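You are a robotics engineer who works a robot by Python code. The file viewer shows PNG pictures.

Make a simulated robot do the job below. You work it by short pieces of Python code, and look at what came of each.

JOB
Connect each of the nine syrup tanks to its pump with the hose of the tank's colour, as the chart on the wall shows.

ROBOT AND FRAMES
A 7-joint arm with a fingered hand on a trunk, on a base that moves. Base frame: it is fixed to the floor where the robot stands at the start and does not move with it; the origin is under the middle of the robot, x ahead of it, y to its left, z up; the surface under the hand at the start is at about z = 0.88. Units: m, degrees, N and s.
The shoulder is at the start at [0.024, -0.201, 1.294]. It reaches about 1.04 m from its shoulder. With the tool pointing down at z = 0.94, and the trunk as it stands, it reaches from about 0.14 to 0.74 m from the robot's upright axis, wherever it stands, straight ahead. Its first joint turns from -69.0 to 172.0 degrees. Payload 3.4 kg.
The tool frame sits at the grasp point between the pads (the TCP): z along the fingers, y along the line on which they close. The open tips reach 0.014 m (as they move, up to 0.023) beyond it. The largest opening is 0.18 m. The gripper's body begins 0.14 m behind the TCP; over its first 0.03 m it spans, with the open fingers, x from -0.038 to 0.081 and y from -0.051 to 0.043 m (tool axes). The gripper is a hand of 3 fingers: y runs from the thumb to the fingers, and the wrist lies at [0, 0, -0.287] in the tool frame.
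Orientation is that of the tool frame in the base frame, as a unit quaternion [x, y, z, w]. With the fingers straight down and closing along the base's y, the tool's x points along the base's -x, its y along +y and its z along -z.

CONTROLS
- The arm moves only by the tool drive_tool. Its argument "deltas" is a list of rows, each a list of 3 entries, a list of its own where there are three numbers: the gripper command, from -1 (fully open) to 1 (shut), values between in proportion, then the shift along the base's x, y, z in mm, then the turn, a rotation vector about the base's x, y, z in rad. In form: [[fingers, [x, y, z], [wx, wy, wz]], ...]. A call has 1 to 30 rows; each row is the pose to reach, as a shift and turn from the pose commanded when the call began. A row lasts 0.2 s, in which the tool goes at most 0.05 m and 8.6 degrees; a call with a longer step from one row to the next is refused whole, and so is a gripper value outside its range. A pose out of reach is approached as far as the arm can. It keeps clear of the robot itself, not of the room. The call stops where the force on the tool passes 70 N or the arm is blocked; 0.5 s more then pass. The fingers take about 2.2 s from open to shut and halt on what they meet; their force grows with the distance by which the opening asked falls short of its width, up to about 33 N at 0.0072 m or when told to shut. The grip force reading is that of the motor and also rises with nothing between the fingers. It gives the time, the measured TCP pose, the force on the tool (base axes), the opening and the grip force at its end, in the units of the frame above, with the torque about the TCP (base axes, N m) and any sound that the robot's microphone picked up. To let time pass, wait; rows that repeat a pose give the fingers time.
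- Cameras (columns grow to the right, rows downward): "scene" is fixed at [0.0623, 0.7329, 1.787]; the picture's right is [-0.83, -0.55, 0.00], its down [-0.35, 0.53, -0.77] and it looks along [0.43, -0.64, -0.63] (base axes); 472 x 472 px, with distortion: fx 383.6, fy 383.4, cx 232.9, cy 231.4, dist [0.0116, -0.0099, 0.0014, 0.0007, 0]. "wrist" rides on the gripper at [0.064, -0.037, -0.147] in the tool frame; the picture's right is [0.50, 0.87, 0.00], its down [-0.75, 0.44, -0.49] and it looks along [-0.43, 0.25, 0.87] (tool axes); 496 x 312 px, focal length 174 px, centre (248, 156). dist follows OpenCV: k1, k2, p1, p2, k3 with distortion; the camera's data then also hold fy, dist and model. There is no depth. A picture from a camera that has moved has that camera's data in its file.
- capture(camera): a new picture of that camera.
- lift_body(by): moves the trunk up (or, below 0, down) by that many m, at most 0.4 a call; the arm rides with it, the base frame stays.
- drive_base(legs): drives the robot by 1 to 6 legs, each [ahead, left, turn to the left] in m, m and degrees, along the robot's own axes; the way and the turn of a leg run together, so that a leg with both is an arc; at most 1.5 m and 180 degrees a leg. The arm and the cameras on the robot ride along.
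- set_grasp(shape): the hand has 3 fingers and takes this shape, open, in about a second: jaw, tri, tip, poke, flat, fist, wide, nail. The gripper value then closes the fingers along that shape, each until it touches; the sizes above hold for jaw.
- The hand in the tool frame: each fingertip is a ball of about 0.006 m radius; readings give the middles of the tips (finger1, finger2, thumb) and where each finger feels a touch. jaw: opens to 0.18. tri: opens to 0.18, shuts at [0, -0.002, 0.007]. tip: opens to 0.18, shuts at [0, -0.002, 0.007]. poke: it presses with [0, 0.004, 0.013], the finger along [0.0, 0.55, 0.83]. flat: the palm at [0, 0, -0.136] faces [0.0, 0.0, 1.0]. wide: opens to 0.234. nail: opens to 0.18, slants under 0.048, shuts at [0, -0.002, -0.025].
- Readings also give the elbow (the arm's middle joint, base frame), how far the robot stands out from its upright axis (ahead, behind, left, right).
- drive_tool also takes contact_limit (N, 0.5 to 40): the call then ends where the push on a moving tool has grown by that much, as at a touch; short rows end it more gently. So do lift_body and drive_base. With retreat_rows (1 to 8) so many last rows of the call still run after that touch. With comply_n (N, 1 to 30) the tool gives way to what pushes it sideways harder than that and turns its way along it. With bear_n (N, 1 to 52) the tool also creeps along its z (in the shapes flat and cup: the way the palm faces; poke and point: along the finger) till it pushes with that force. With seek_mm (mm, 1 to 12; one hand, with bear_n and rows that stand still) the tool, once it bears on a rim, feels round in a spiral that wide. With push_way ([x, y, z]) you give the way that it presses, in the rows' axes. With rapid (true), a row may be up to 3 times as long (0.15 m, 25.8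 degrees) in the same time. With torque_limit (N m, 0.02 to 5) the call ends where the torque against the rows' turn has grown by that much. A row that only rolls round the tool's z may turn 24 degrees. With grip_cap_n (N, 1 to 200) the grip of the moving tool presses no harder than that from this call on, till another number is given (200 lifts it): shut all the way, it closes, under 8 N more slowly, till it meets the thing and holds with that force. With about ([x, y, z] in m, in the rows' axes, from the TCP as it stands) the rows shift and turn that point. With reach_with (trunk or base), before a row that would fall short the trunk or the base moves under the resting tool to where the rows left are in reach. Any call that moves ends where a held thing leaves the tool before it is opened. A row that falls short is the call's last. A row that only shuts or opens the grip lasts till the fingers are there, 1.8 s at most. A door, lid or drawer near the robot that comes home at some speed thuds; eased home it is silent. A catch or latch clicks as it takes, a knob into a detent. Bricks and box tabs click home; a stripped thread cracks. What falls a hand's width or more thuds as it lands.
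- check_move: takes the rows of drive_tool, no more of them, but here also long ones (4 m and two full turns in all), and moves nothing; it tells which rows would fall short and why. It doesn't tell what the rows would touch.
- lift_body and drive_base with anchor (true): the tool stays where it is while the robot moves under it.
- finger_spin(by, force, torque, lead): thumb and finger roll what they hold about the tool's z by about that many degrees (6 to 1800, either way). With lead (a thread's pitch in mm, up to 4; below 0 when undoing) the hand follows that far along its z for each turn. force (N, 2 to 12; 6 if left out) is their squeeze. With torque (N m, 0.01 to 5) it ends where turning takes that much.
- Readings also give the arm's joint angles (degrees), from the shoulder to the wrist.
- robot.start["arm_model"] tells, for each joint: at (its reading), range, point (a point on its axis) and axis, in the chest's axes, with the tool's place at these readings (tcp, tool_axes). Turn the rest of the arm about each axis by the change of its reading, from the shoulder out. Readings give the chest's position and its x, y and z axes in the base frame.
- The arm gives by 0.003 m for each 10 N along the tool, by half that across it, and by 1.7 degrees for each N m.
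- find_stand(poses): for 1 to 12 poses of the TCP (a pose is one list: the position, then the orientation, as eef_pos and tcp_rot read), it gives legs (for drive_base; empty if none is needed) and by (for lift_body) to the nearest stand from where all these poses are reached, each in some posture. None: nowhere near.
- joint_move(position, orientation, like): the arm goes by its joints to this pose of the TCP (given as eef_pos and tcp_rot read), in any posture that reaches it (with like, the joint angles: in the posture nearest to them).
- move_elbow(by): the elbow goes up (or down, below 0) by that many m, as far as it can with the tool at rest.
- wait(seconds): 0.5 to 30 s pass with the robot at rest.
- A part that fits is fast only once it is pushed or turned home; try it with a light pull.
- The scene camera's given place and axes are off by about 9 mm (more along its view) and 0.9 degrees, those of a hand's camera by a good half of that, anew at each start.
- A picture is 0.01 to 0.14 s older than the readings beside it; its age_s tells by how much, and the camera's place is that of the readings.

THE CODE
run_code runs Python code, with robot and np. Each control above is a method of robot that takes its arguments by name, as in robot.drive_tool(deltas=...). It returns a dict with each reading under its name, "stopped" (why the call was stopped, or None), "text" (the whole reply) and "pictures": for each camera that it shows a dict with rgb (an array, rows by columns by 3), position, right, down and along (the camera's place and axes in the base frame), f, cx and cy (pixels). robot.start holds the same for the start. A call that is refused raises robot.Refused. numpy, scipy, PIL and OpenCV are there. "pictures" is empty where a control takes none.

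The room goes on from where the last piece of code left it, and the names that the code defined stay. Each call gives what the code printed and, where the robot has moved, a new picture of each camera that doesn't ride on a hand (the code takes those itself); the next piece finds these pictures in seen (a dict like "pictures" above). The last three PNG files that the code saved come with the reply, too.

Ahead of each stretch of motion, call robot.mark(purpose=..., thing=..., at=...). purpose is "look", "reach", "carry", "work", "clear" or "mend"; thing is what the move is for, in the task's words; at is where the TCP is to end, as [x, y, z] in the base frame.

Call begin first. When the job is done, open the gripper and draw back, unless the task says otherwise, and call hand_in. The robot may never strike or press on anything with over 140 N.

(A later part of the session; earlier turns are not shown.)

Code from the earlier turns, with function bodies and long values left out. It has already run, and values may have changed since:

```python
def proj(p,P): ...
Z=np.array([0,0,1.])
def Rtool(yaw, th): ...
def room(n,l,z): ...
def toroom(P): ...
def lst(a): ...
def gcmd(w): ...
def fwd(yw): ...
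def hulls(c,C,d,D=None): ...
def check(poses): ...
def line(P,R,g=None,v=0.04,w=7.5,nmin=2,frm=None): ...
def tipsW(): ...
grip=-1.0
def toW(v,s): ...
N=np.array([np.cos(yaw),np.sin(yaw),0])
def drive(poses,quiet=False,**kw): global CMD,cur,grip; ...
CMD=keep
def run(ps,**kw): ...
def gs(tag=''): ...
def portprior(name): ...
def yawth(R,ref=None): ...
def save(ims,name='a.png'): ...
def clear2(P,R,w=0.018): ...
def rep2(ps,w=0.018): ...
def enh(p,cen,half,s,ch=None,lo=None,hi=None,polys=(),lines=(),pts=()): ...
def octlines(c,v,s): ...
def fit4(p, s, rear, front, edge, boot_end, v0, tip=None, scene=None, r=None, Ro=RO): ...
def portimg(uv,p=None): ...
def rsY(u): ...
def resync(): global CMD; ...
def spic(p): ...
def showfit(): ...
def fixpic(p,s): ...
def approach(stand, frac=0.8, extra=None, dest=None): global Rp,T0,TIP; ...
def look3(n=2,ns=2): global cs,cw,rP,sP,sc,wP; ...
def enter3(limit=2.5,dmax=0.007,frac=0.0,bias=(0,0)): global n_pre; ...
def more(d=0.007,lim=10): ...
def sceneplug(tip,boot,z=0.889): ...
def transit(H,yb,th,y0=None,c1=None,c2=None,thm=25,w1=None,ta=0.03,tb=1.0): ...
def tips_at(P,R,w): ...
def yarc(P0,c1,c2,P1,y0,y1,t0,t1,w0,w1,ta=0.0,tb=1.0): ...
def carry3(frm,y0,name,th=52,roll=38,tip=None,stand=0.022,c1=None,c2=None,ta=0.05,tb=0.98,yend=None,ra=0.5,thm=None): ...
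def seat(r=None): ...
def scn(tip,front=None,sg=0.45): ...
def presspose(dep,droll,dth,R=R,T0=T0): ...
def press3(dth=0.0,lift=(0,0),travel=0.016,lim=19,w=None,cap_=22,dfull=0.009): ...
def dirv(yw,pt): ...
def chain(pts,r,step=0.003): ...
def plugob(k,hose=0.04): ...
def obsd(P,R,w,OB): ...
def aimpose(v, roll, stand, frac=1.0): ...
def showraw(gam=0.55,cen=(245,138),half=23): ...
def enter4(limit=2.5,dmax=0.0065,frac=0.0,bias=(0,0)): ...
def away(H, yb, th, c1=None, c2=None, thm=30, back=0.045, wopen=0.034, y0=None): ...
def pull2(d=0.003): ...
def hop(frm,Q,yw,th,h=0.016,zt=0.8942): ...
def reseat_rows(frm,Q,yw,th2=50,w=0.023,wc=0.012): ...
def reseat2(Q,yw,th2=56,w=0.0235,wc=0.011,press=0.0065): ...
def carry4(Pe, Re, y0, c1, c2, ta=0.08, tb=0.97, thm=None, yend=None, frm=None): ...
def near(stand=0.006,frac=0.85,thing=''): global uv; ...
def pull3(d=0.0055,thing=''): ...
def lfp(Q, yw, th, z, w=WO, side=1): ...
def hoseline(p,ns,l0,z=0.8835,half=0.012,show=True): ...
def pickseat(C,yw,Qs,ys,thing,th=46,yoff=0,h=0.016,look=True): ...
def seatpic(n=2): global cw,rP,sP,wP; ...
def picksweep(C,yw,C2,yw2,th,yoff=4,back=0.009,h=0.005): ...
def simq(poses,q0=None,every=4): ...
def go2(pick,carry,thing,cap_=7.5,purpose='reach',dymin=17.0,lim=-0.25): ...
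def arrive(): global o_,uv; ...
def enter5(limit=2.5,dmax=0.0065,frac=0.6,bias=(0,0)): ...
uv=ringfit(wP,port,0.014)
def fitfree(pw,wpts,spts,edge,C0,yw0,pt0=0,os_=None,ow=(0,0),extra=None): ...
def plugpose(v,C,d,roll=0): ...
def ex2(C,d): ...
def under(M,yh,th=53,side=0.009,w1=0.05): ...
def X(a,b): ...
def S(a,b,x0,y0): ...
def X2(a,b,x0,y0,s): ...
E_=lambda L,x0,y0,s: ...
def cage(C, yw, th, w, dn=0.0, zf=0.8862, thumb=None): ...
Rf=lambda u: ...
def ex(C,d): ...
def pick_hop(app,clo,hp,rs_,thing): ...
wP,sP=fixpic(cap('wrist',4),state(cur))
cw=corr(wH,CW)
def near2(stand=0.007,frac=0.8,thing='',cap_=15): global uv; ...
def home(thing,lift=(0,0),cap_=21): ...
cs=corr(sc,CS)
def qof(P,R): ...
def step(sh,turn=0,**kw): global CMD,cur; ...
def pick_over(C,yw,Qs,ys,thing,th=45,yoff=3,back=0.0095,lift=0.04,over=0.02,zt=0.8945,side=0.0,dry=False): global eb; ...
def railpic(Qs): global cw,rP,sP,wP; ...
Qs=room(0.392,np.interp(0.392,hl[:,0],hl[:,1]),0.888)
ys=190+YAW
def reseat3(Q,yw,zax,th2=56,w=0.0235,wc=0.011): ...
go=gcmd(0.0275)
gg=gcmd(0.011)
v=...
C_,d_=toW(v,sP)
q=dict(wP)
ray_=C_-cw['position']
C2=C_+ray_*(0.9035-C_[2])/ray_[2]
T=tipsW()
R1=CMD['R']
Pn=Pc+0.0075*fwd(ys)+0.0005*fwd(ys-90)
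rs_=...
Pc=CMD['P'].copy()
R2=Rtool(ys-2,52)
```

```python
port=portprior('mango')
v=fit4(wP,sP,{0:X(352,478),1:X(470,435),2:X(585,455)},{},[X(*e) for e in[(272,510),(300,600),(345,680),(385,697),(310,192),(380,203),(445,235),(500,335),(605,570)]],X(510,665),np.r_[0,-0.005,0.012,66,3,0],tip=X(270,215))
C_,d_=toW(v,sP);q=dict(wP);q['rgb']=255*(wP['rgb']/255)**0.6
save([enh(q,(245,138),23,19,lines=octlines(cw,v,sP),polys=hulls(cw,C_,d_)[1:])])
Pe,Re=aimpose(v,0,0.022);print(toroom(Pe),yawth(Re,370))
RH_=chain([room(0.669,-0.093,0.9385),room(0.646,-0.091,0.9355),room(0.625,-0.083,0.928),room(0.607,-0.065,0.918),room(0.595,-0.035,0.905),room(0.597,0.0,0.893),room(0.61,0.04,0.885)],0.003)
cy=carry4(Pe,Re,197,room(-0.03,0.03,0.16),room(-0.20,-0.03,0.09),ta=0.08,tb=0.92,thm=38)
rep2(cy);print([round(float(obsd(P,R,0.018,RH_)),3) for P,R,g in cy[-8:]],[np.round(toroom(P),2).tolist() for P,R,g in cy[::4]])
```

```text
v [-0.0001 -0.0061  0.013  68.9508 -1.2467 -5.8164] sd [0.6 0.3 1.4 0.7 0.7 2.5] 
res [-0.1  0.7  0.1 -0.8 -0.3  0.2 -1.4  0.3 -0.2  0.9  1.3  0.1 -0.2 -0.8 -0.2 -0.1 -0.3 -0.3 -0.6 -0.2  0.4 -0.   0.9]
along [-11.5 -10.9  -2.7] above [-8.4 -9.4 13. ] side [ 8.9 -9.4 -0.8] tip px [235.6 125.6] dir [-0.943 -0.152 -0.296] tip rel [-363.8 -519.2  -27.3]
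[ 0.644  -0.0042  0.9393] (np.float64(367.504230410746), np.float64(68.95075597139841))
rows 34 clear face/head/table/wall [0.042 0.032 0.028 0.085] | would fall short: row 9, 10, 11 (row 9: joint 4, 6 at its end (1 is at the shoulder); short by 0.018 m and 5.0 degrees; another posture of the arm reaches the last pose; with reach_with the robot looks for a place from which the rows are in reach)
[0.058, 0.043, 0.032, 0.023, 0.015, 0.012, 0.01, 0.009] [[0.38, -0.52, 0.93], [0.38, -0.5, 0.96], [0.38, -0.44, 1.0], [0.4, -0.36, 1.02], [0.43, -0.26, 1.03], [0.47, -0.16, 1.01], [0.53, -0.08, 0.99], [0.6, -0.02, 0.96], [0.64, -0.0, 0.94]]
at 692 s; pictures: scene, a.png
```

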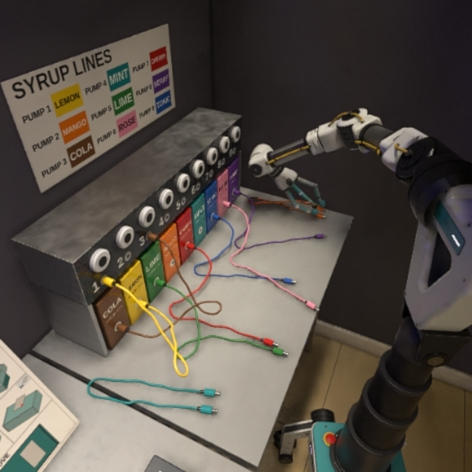

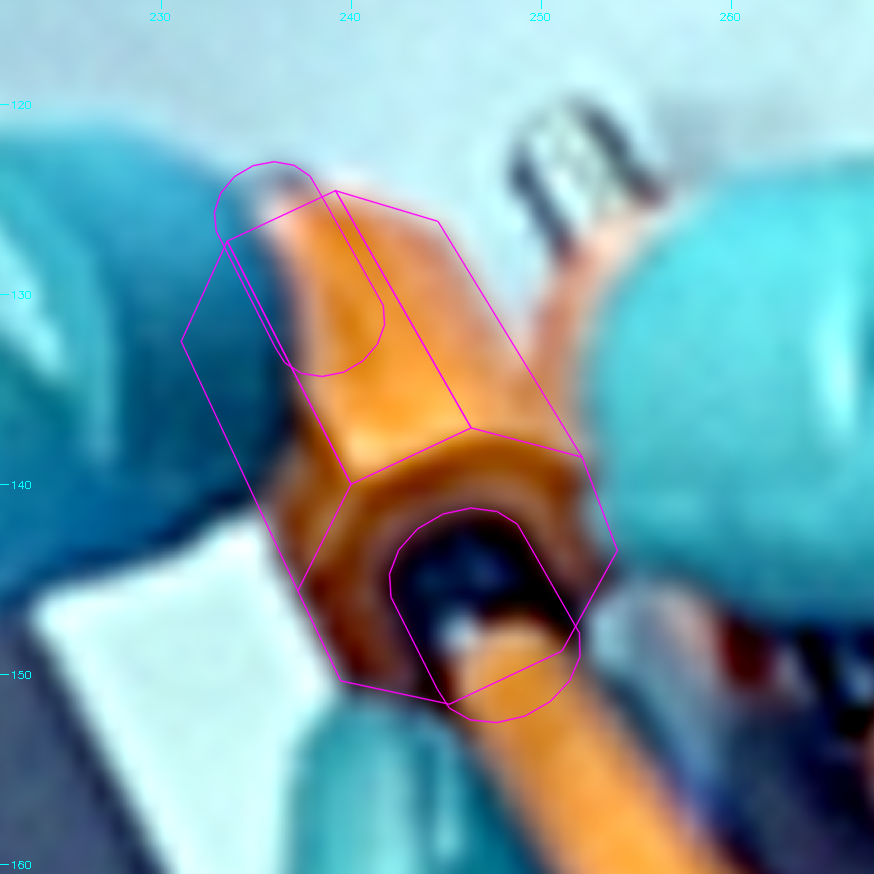

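```python
def trycarry(Pe,Re,y0,opts,OB=None,frm=None):
    out=[]
    for c1,c2,ta,tb,thm in opts:
        cy=carry4(Pe,Re,y0,room(*c1),room(*c2),ta=ta,tb=tb,thm=thm,frm=frm);k=int(np.ceil(len(cy)/30));t=check(cy[::-1][::k][::-1]).split('\nfingertips')[0]
        cl=np.array([clear2(P,R) for P,R,g in cy]).min(0);print(c1,c2,ta,tb,thm,len(cy),cl.round(3),None if OB is None else round(min(obsd(P,R,0.018,OB) for P,R,g in cy),3),t[:110]);out.append(cy)
    return out
cys=trycarry(Pe,Re,197,[((0,0.03,0.16),(-0.12,-0.05,0.08),0.05,0.75,35),((0.02,0.02,0.16),(-0.10,-0.08,0.08),0.05,0.8,30),((0.04,0.0,0.16),(-0.12,-0.08,0.08),0.05,0.7,35),((0.04,0.0,0.16),(-0.10,-0.10,0.08),0.08,0.85,25)],RH_)
```

```text
(0, 0.03, 0.16) (-0.12, -0.05, 0.08) 0.05 0.75 35 41 [0.041 0.031 0.027 0.085] 0.009 would fall short: row 10, 11, 12, 13, 14, 15, 16, 17 (row 10: joint 4 at its end (1 is at the shoulder); short
(0.02, 0.02, 0.16) (-0.1, -0.08, 0.08) 0.05 0.8 30 41 [0.039 0.028 0.027 0.085] 0.009 every row is in reach
(0.04, 0.0, 0.16) (-0.12, -0.08, 0.08) 0.05 0.7 35 44 [0.036 0.027 0.027 0.085] 0.009 would fall short: row 11, 12, 13, 14, 15, 16, 17 (row 11: joint 4 at its end (1 is at the shoulder); short by 
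(0.04, 0.0, 0.16) (-0.1, -0.1, 0.08) 0.08 0.85 25 41 [0.033 0.017 0.027 0.085] 0.009 every row is in reach
at 696 s; pictures: scene
```

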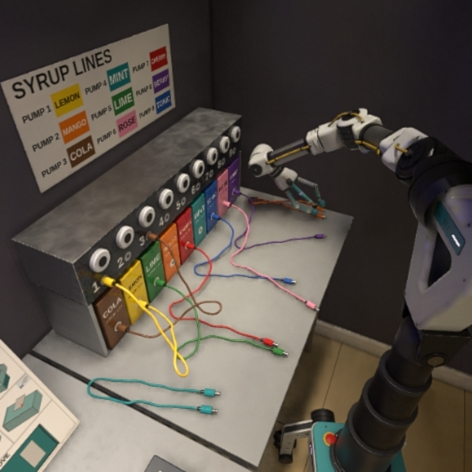

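```python
cys=trycarry(Pe,Re,197,[((0.03,0.02,0.12),(-0.10,-0.08,0.07),0.04,0.92,36),((0.03,0.02,0.12),(-0.09,-0.07,0.07),0.04,0.92,42),((0.04,0.02,0.13),(-0.08,-0.10,0.07),0.03,0.95,38)],RH_)
for cy in cys: print([np.round(toroom(P),2).tolist() for P,R,g in cy[::4]])
```

```text
(0.03, 0.02, 0.12) (-0.1, -0.08, 0.07) 0.04 0.92 36 33 [0.039 0.03  0.028 0.085] 0.009 every row is in reach
(0.03, 0.02, 0.12) (-0.09, -0.07, 0.07) 0.04 0.92 42 31 [0.038 0.029 0.028 0.085] 0.009 every row is in reach
(0.04, 0.02, 0.13) (-0.08, -0.1, 0.07) 0.03 0.95 38 30 [0.04  0.03  0.028 0.085] 0.009 every row is in reach
[[0.38, -0.52, 0.93], [0.39, -0.5, 0.95], [0.42, -0.45, 0.98], [0.45, -0.37, 1.0], [0.49, -0.27, 1.0], [0.54, -0.17, 0.99], [0.58, -0.08, 0.98], [0.63, -0.02, 0.95], [0.64, -0.0, 0.94]]
[[0.38, -0.52, 0.93], [0.39, -0.5, 0.96], [0.42, -0.44, 0.99], [0.46, -0.35, 1.0], [0.51, -0.24, 1.0], [0.56, -0.14, 0.99], [0.6, -0.05, 0.97], [0.64, -0.01, 0.94]]
[[0.38, -0.52, 0.93], [0.4, -0.5, 0.96], [0.43, -0.44, 0.99], [0.47, -0.34, 1.01], [0.52, -0.24, 1.0], [0.57, -0.13, 0.99], [0.62, -0.05, 0.96], [0.64, -0.01, 0.94]]
at 700 s; pictures: scene
```

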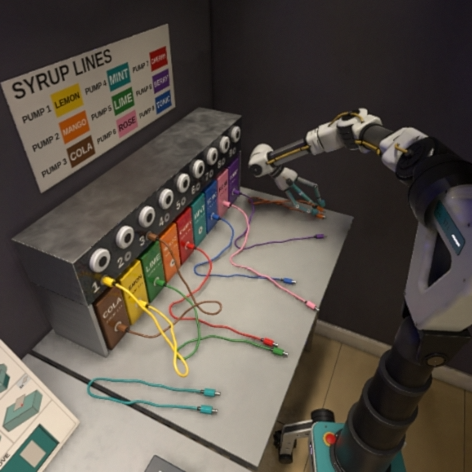

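```python
cy=[(P,R,gcmd(0.007)) for P,R,g in cys[2]]
robot.mark(purpose='carry',thing='orange hose plug to the mango tank',at=lst(Pe))
r=run(cy);gs('carried')
arrive()
```

```text
t=707.0 room [ 0.6434 -0.0057  0.9385] err [-0.6 -1.4 -0.8] F [ 0.6  0.1 -0.2] w 0.0177 gf 5.7 q [  54   54 -112  112  -24  -86  -54] elb [ 0.38 -0.32  1.22]  
      touch [[0.0071, 0.0044, 0.006], [-0.0043, 0.0029, 0.0067], [-0.0002, -0.0115, 0.0074]] tips [[0.0102, 0.0058, 0.0055], [-0.0081, 0.005, 0.0058], [-0.0002, -0.016, 0.0073]]
   carried F y 5.4 halfx 9.2  T y -16.0  dy 21.4 dz 1.6 gf 5.7 touch [True, True, True]  W [0.931  0.9318 0.9508]
ring px [230.34 116.76] shift [ 0.22 -0.42] n 55 rms 0.25
wrist x0,y0 222 115 s19 | scene x0,y0 163 251 s36 offset 874
at 708 s; pictures: scene, p.png, a.png, b.png
```

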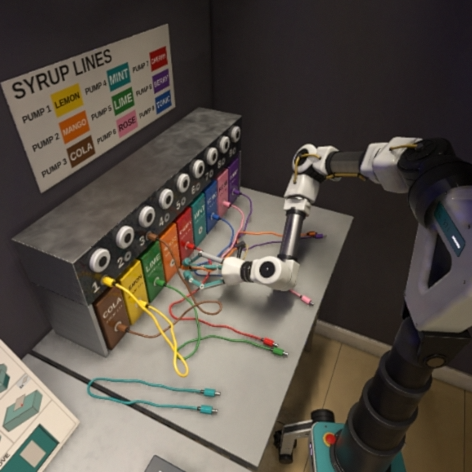

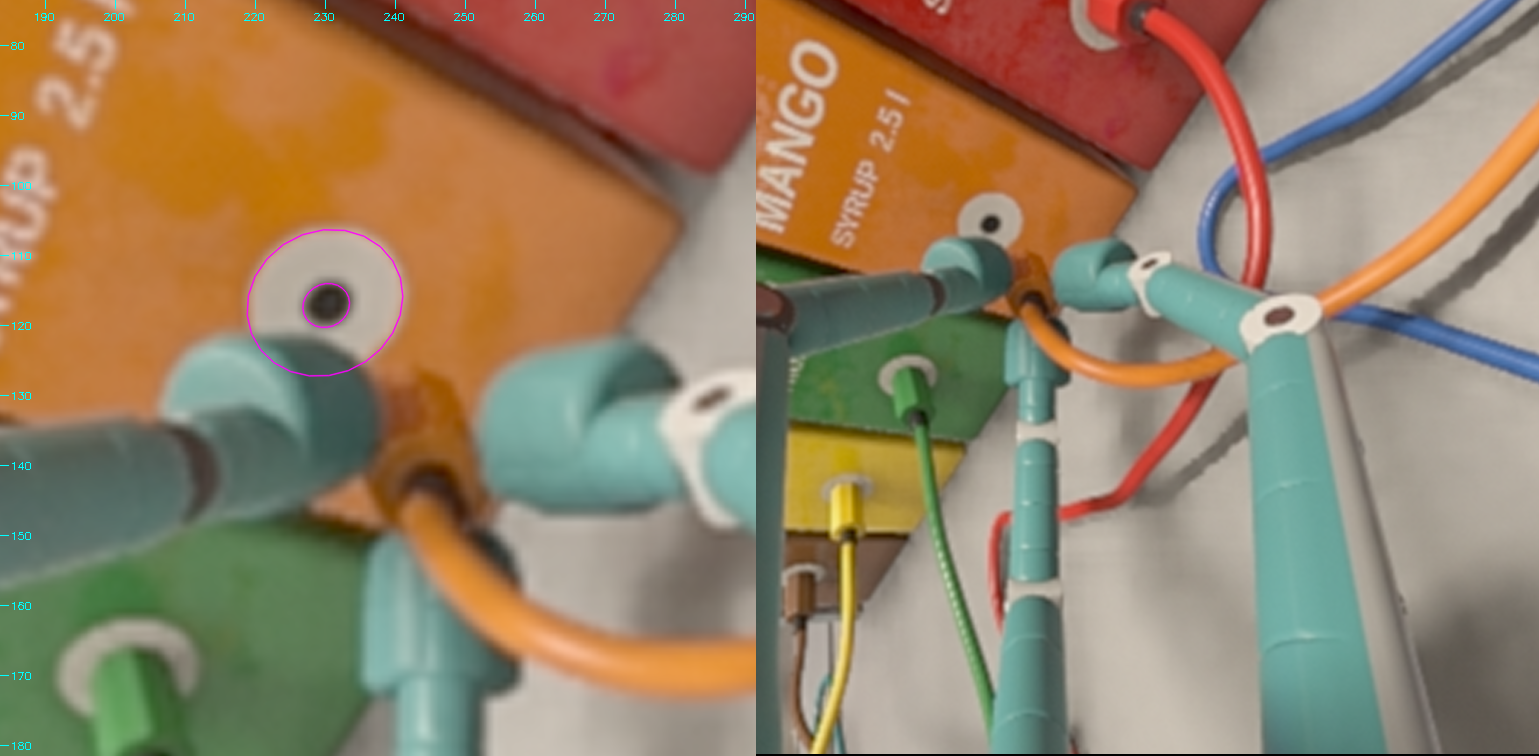

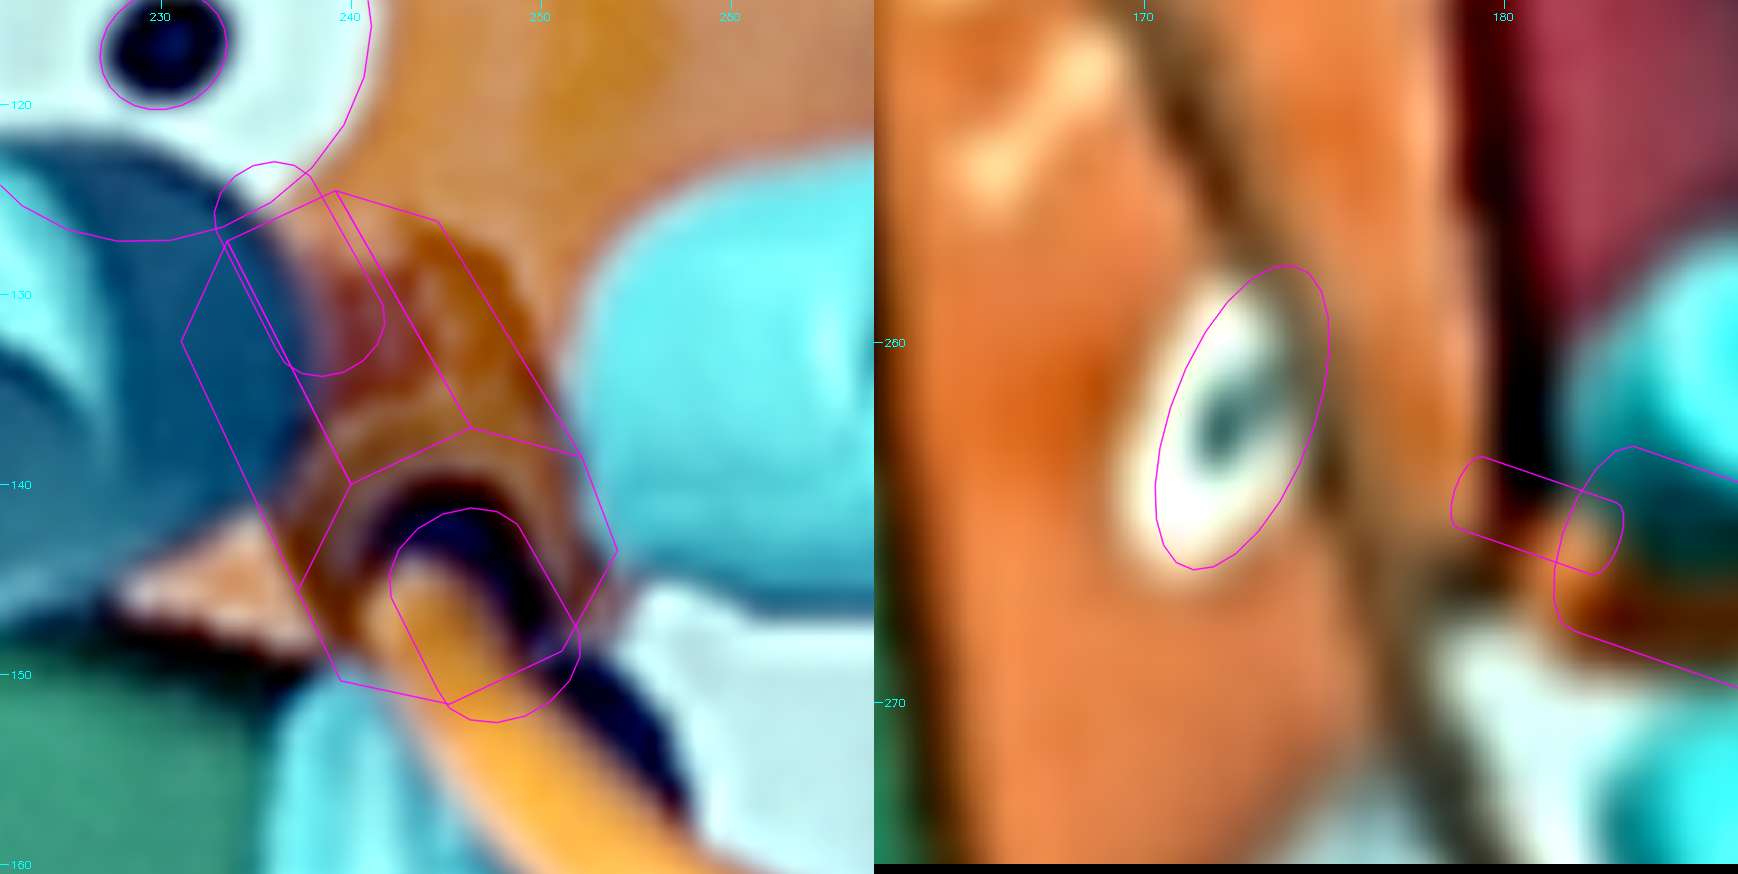

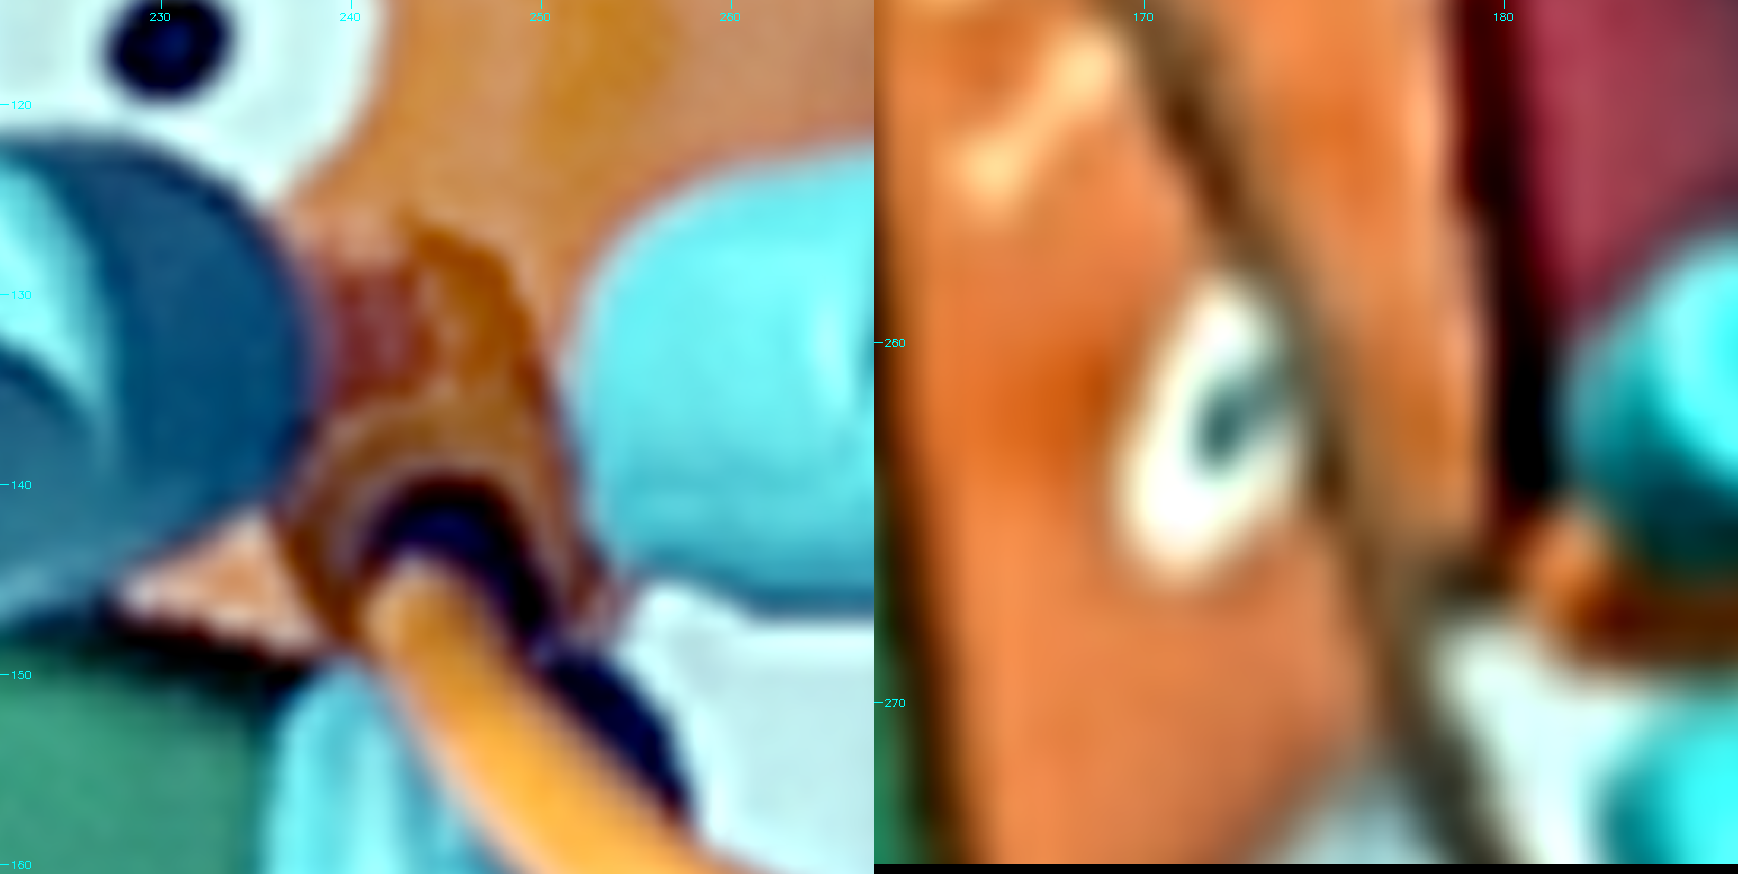

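```python
port=portimg(uv);RS=np.array(S(1213,432,163,251));o_=RS-proj(cs,port)[0];print(toroom(port),o_)
v=fit4(wP,sP,{},{},[X(*e) for e in[(272,515),(295,590),(335,645),(420,226),(470,243),(505,265),(535,340),(570,450),(598,560),(335,265)]],X(440,610),np.r_[0,-0.006,0.013,80,3,0],scene=scn(S(1420,565,163,251),S(1545,590,163,251),sg=0.6))
showraw()
```

```text
[ 0.7063 -0.005   0.9404] [-0.7636  0.4588]
v [  -0.0009   -0.004     0.0162   84.959    -3.9627 -182.99  ] sd [0.5 0.3 1.3 1.3 1.  4.2] 
res [-0.1 -0.1 -0.7 -0.   0.8  0.1 -0.5 -0.3  0.2 -1.8  0.9 -0.1  0.2  1.9  0.2  1.  -0.   0.2 -0.2  2. ]
along [-12.2 -10.5  -7.7] above [-8.8 -8.  12.8] side [ 9.1 -9.1 -1. ] tip px [241.9 129.4] dir [ 0.959  0.054 -0.279] tip rel [-21.6   1.7 -10.7]
wrist x0,y0 222 115 s19 | scene x0,y0 163 251 s36 offset 874
at 708 s; pictures: a.png, b.png
```

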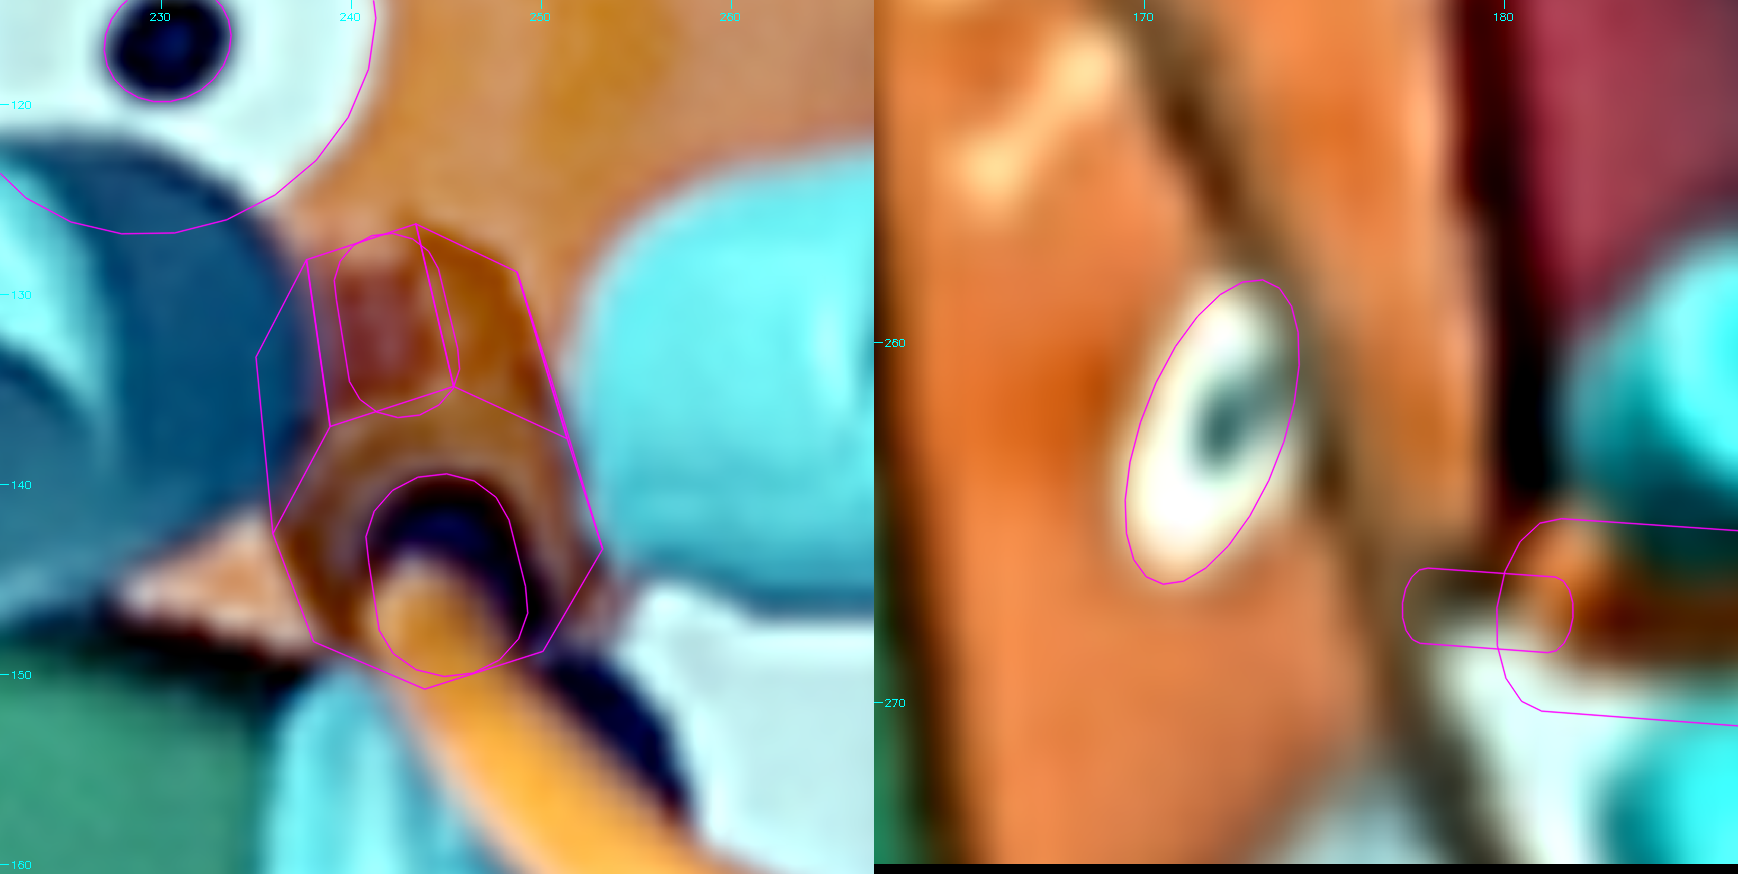

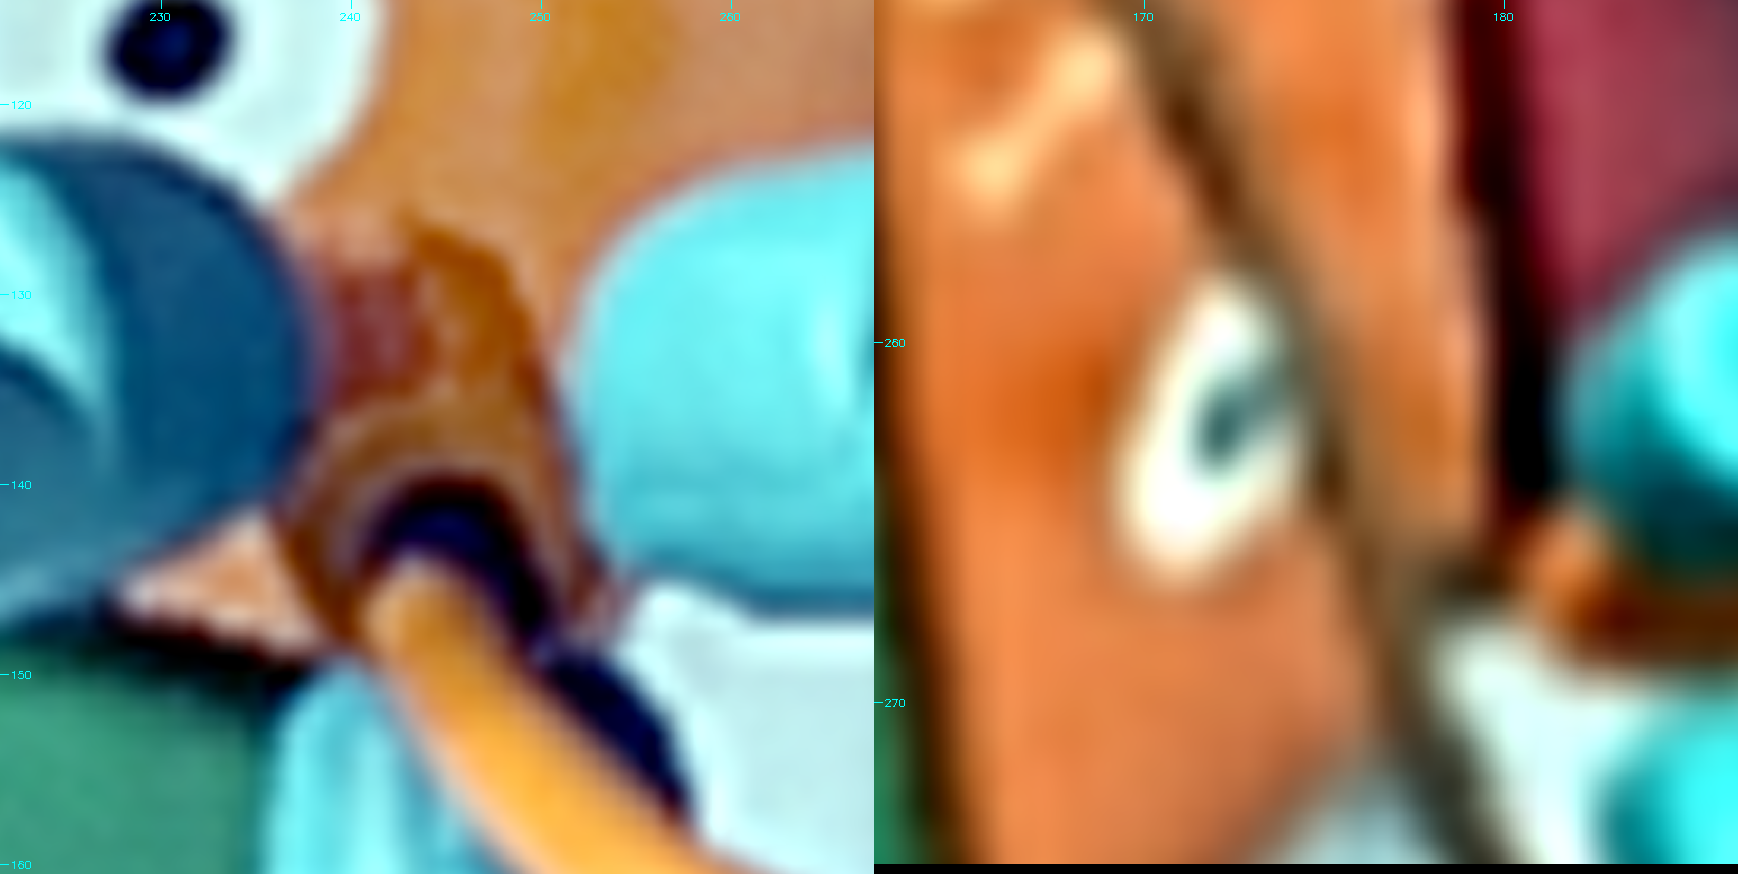

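```python
P,R=approach(0.009,0.85);print(yawth(R,370),clear2(P,R).round(3),clear2(P+0.022*N,R).round(3),obsd(P,R,0.018,RH_).round(3),obsd(P+0.022*N,R,0.018,RH_).round(3))
t=check(line(P,R,v=0.01,w=4.5)+[(P+0.024*N,R,grip)]);print(t.split('\nfingertips')[0])
if 'every row' in t and clear2(P,R)[2]>0.012:
    grip=gcmd(0.005);near2(0.009,0.85,'orange hose plug into the mango tank',cap_=14)
```

```text
(np.float64(364.89316633441945), np.float64(82.73744913181542)) [0.035 0.166 0.029 0.57 ] [0.013 0.156 0.029 0.57 ] -0.001 -0.007
every row is in reach
t=709.4 room [ 0.6551 -0.0051  0.9401] err [-0.4 -1.2  0.2] F [-0.3 -0.3 -0.4] w 0.0177 gf 10.6 q [  50   46 -114   99  -33  -95  -47] elb [ 0.38 -0.28  1.18]  
      touch [[0.007, 0.0037, 0.006], [-0.0038, 0.0024, 0.0058], [0.0016, -0.0115, 0.007]] tips [[0.0102, 0.0058, 0.0055], [-0.0063, 0.0054, 0.0057], [0.0001, -0.0147, 0.0078]]
   near F y 5.6 halfx 8.2  T y -14.7  dy 20.3 dz 2.2 gf 10.6 touch [True, True, True]  W [0.9334 0.9341 0.9536]
ring px [240.98 126.39] shift [-0.3  -0.03] n 35 rms 0.14
wrist x0,y0 222 115 s19 | scene x0,y0 163 251 s36 offset 874
at 710 s; pictures: scene, p.png, a.png, b.png
```

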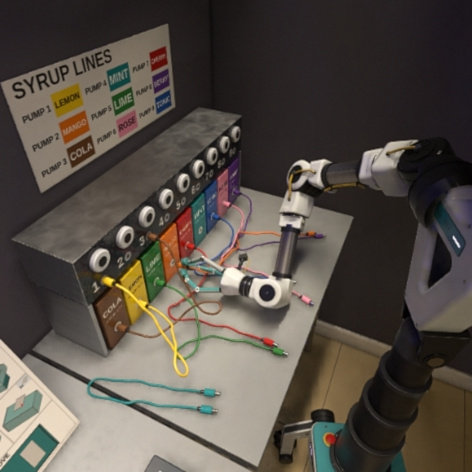

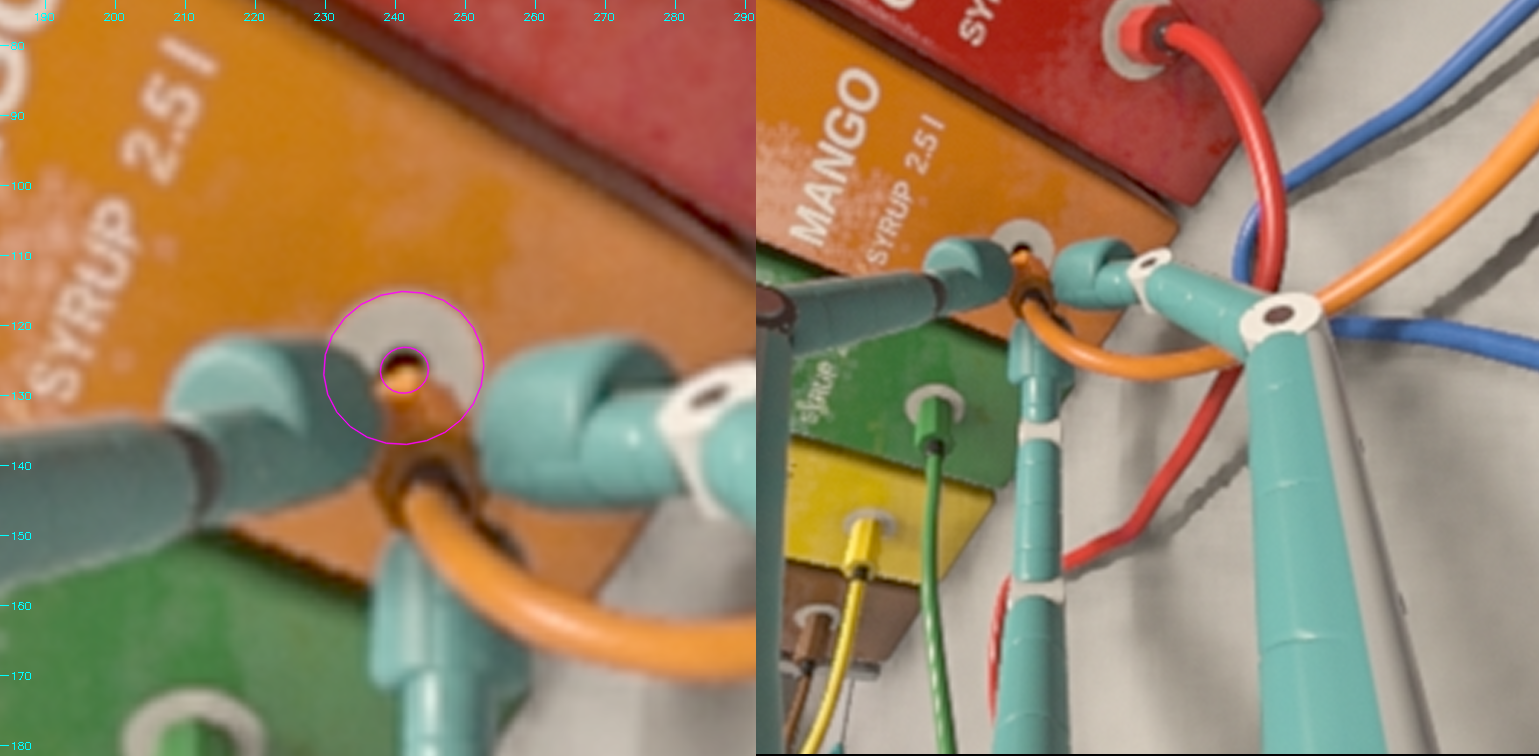

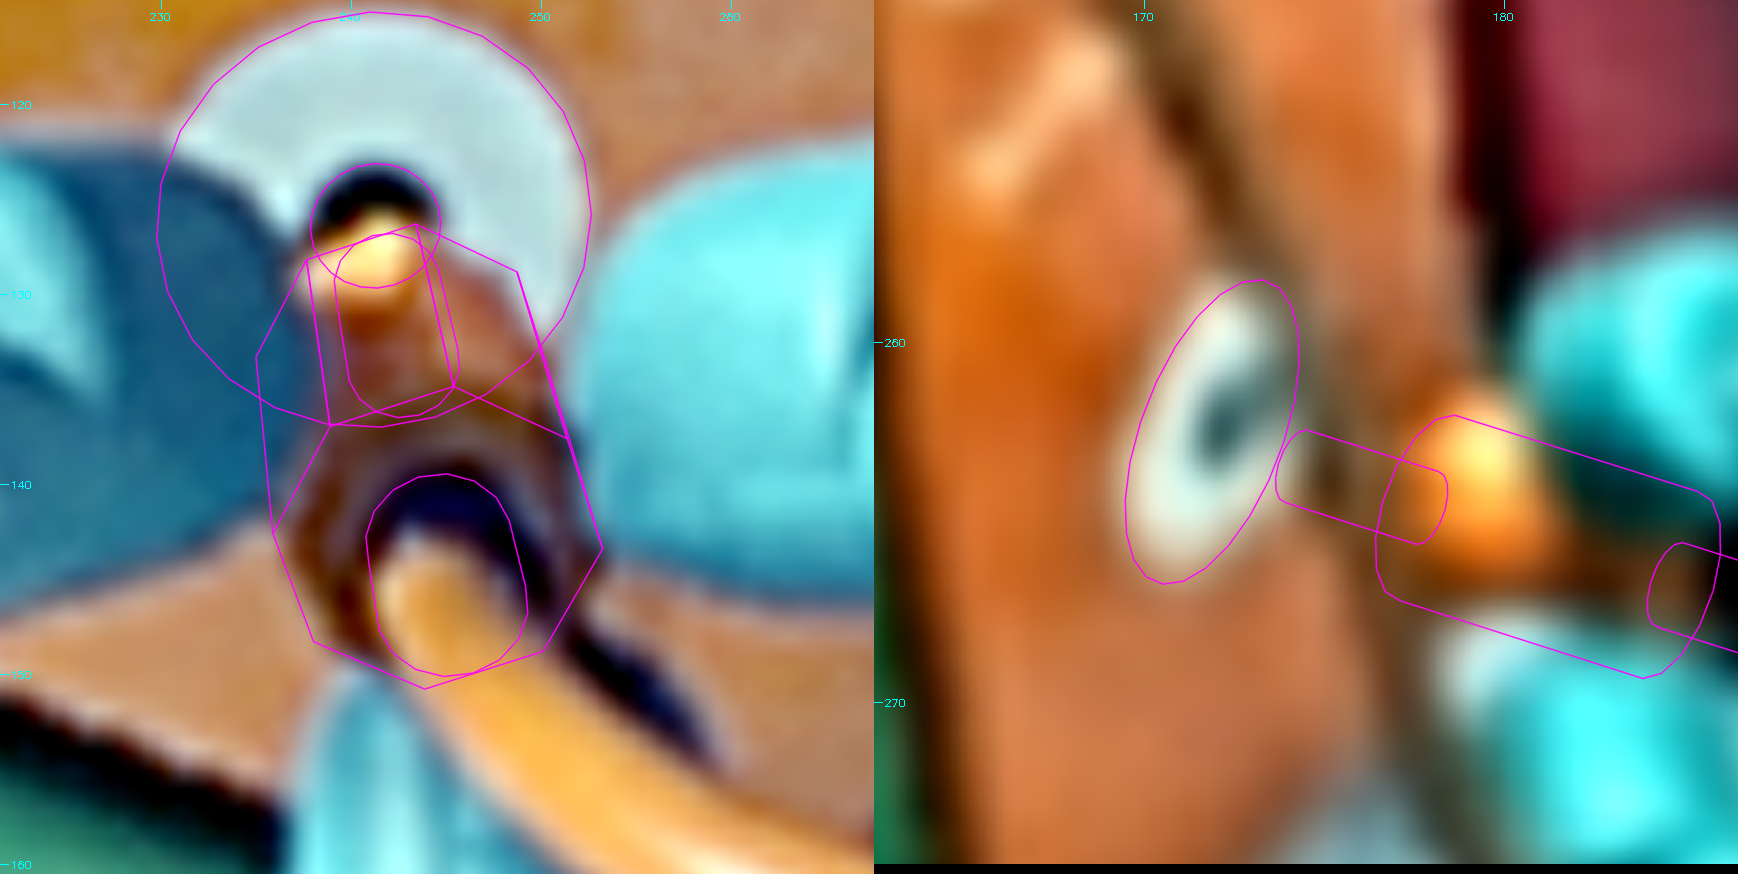

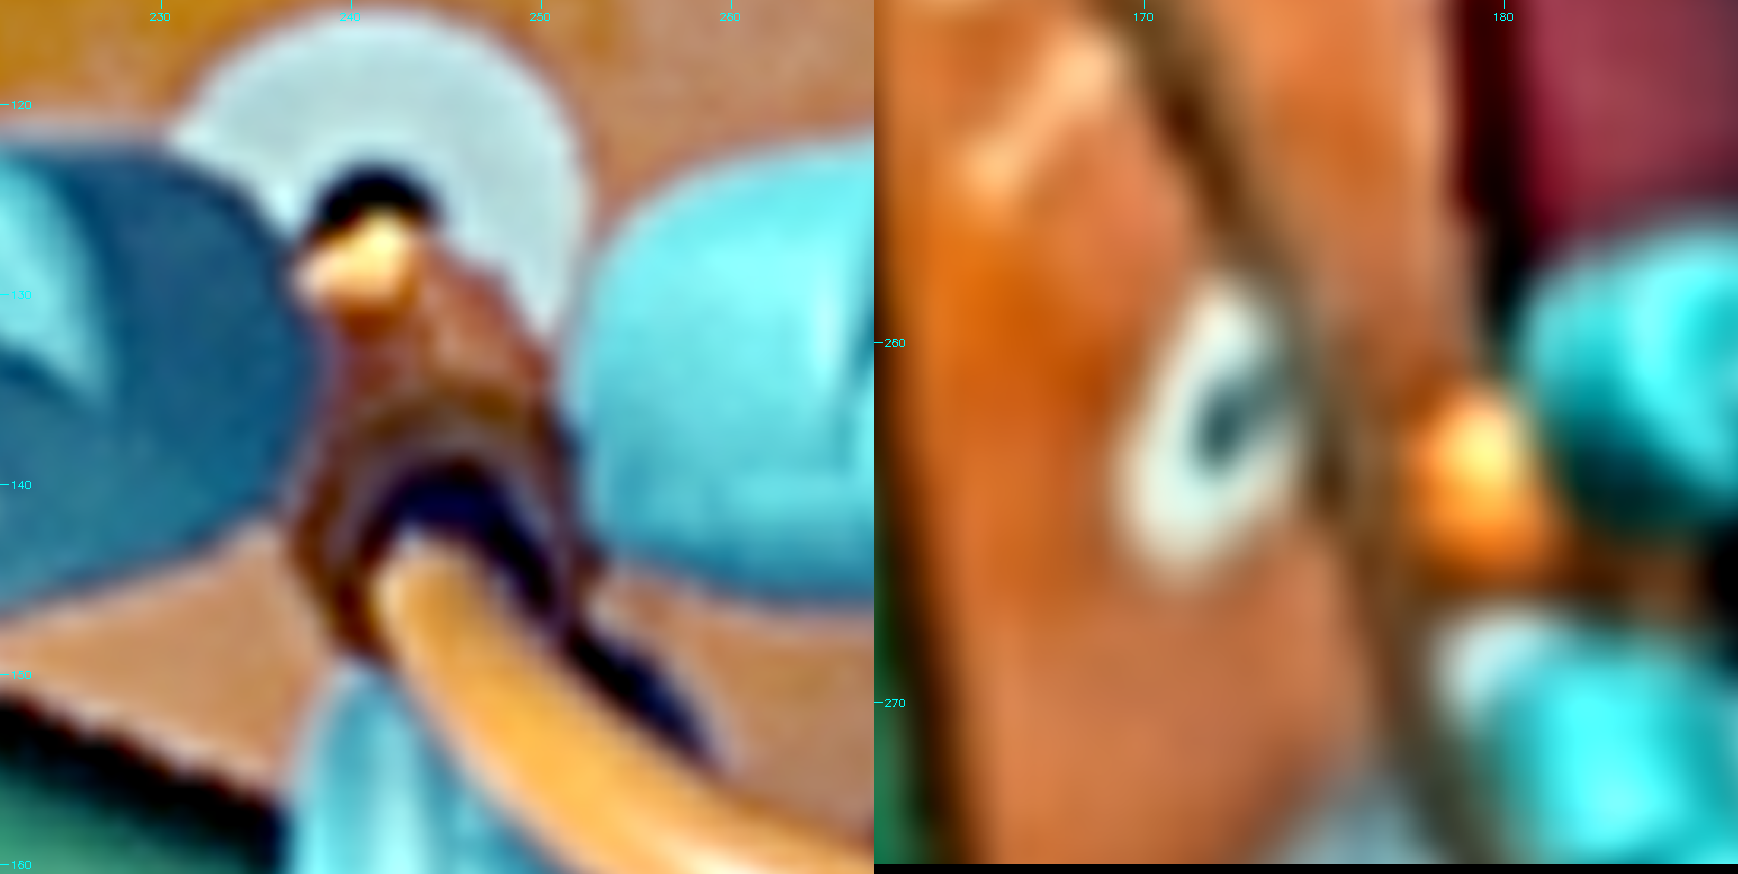

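```python
port=portimg(uv);o_=RS-proj(cs,port)[0]
def scb(front,boot=None):
    def f(C,d):
        out=list((proj(cs,C+0.0124*d)[0]+o_-front)/0.5)
        if boot is not None: out+=list((proj(cs,C-0.0164*d)[0]+o_-boot)/0.5)
        return out
    return f
v=fit4(wP,sP,{},{0:X(295,272),1:X(398,215),2:X(497,268)},[X(*e) for e in[(283,530),(308,595),(340,652),(530,335),(575,440),(600,570)]],X(440,595),v,scene=scb(S(1425,490,163,251),S(1745,580,163,251)))
showraw()
robot.mark(purpose='work',thing='orange hose plug into the mango tank',at=lst(CMD['P']+0.022*N))
dep=enter5(frac=0.6)
look3(1,1)
```

```text
v [-0.0004 -0.0043  0.0151 83.8806 -6.0119 -7.1553] sd [0.4 0.3 1.  1.2 1.  2.9] 
res [-0.6 -0.5 -0.1  1.1  0.7 -0.5 -0.6 -0.3  0.3 -0.3 -0.1  0.9  2.   0.3  0.7  1.  -0.9  0.8 -0.  -0.9 -0.2  1.9]
along [-11.5  -9.6  -6. ] above [-9.  -8.6 11.1] side [ 8.2 -8.2 -1.4] tip px [241.1 129.8] dir [ 0.999  0.036 -0.025] tip rel [-9.9  0.8  0.6]
wrist x0,y0 222 115 s19 | scene x0,y0 163 251 s36 offset 874
t=712.2 room [ 0.6699 -0.005   0.9371] err [ 0.7 -1.2 -1.6] F [-0.  -0.2  0.8] w 0.0172 gf 11.9 q [  50   45 -113   96  -32  -94  -46] elb [ 0.38 -0.27  1.18] STOP stopped in row 6: the force on the tool changed by as much as was asked; th 
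      touch [[0.0074, 0.004, 0.0059], [-0.0022, 0.0031, 0.0065], [0.0012, -0.0124, 0.0071]] tips [[0.0115, 0.0057, 0.0063], [-0.0035, 0.0061, 0.0064], [-0.0006, -0.0152, 0.0066]]
in [ 5.  -0.7 -1.4]
   entered F y 5.9 halfx 7.5  T y -15.2  dy 21.1 dz 0.2 gf 11.9 touch [True, True, True]  W [0.9305 0.9303 0.9514]
at 712 s; pictures: scene, b.png, p.png, a.png
```

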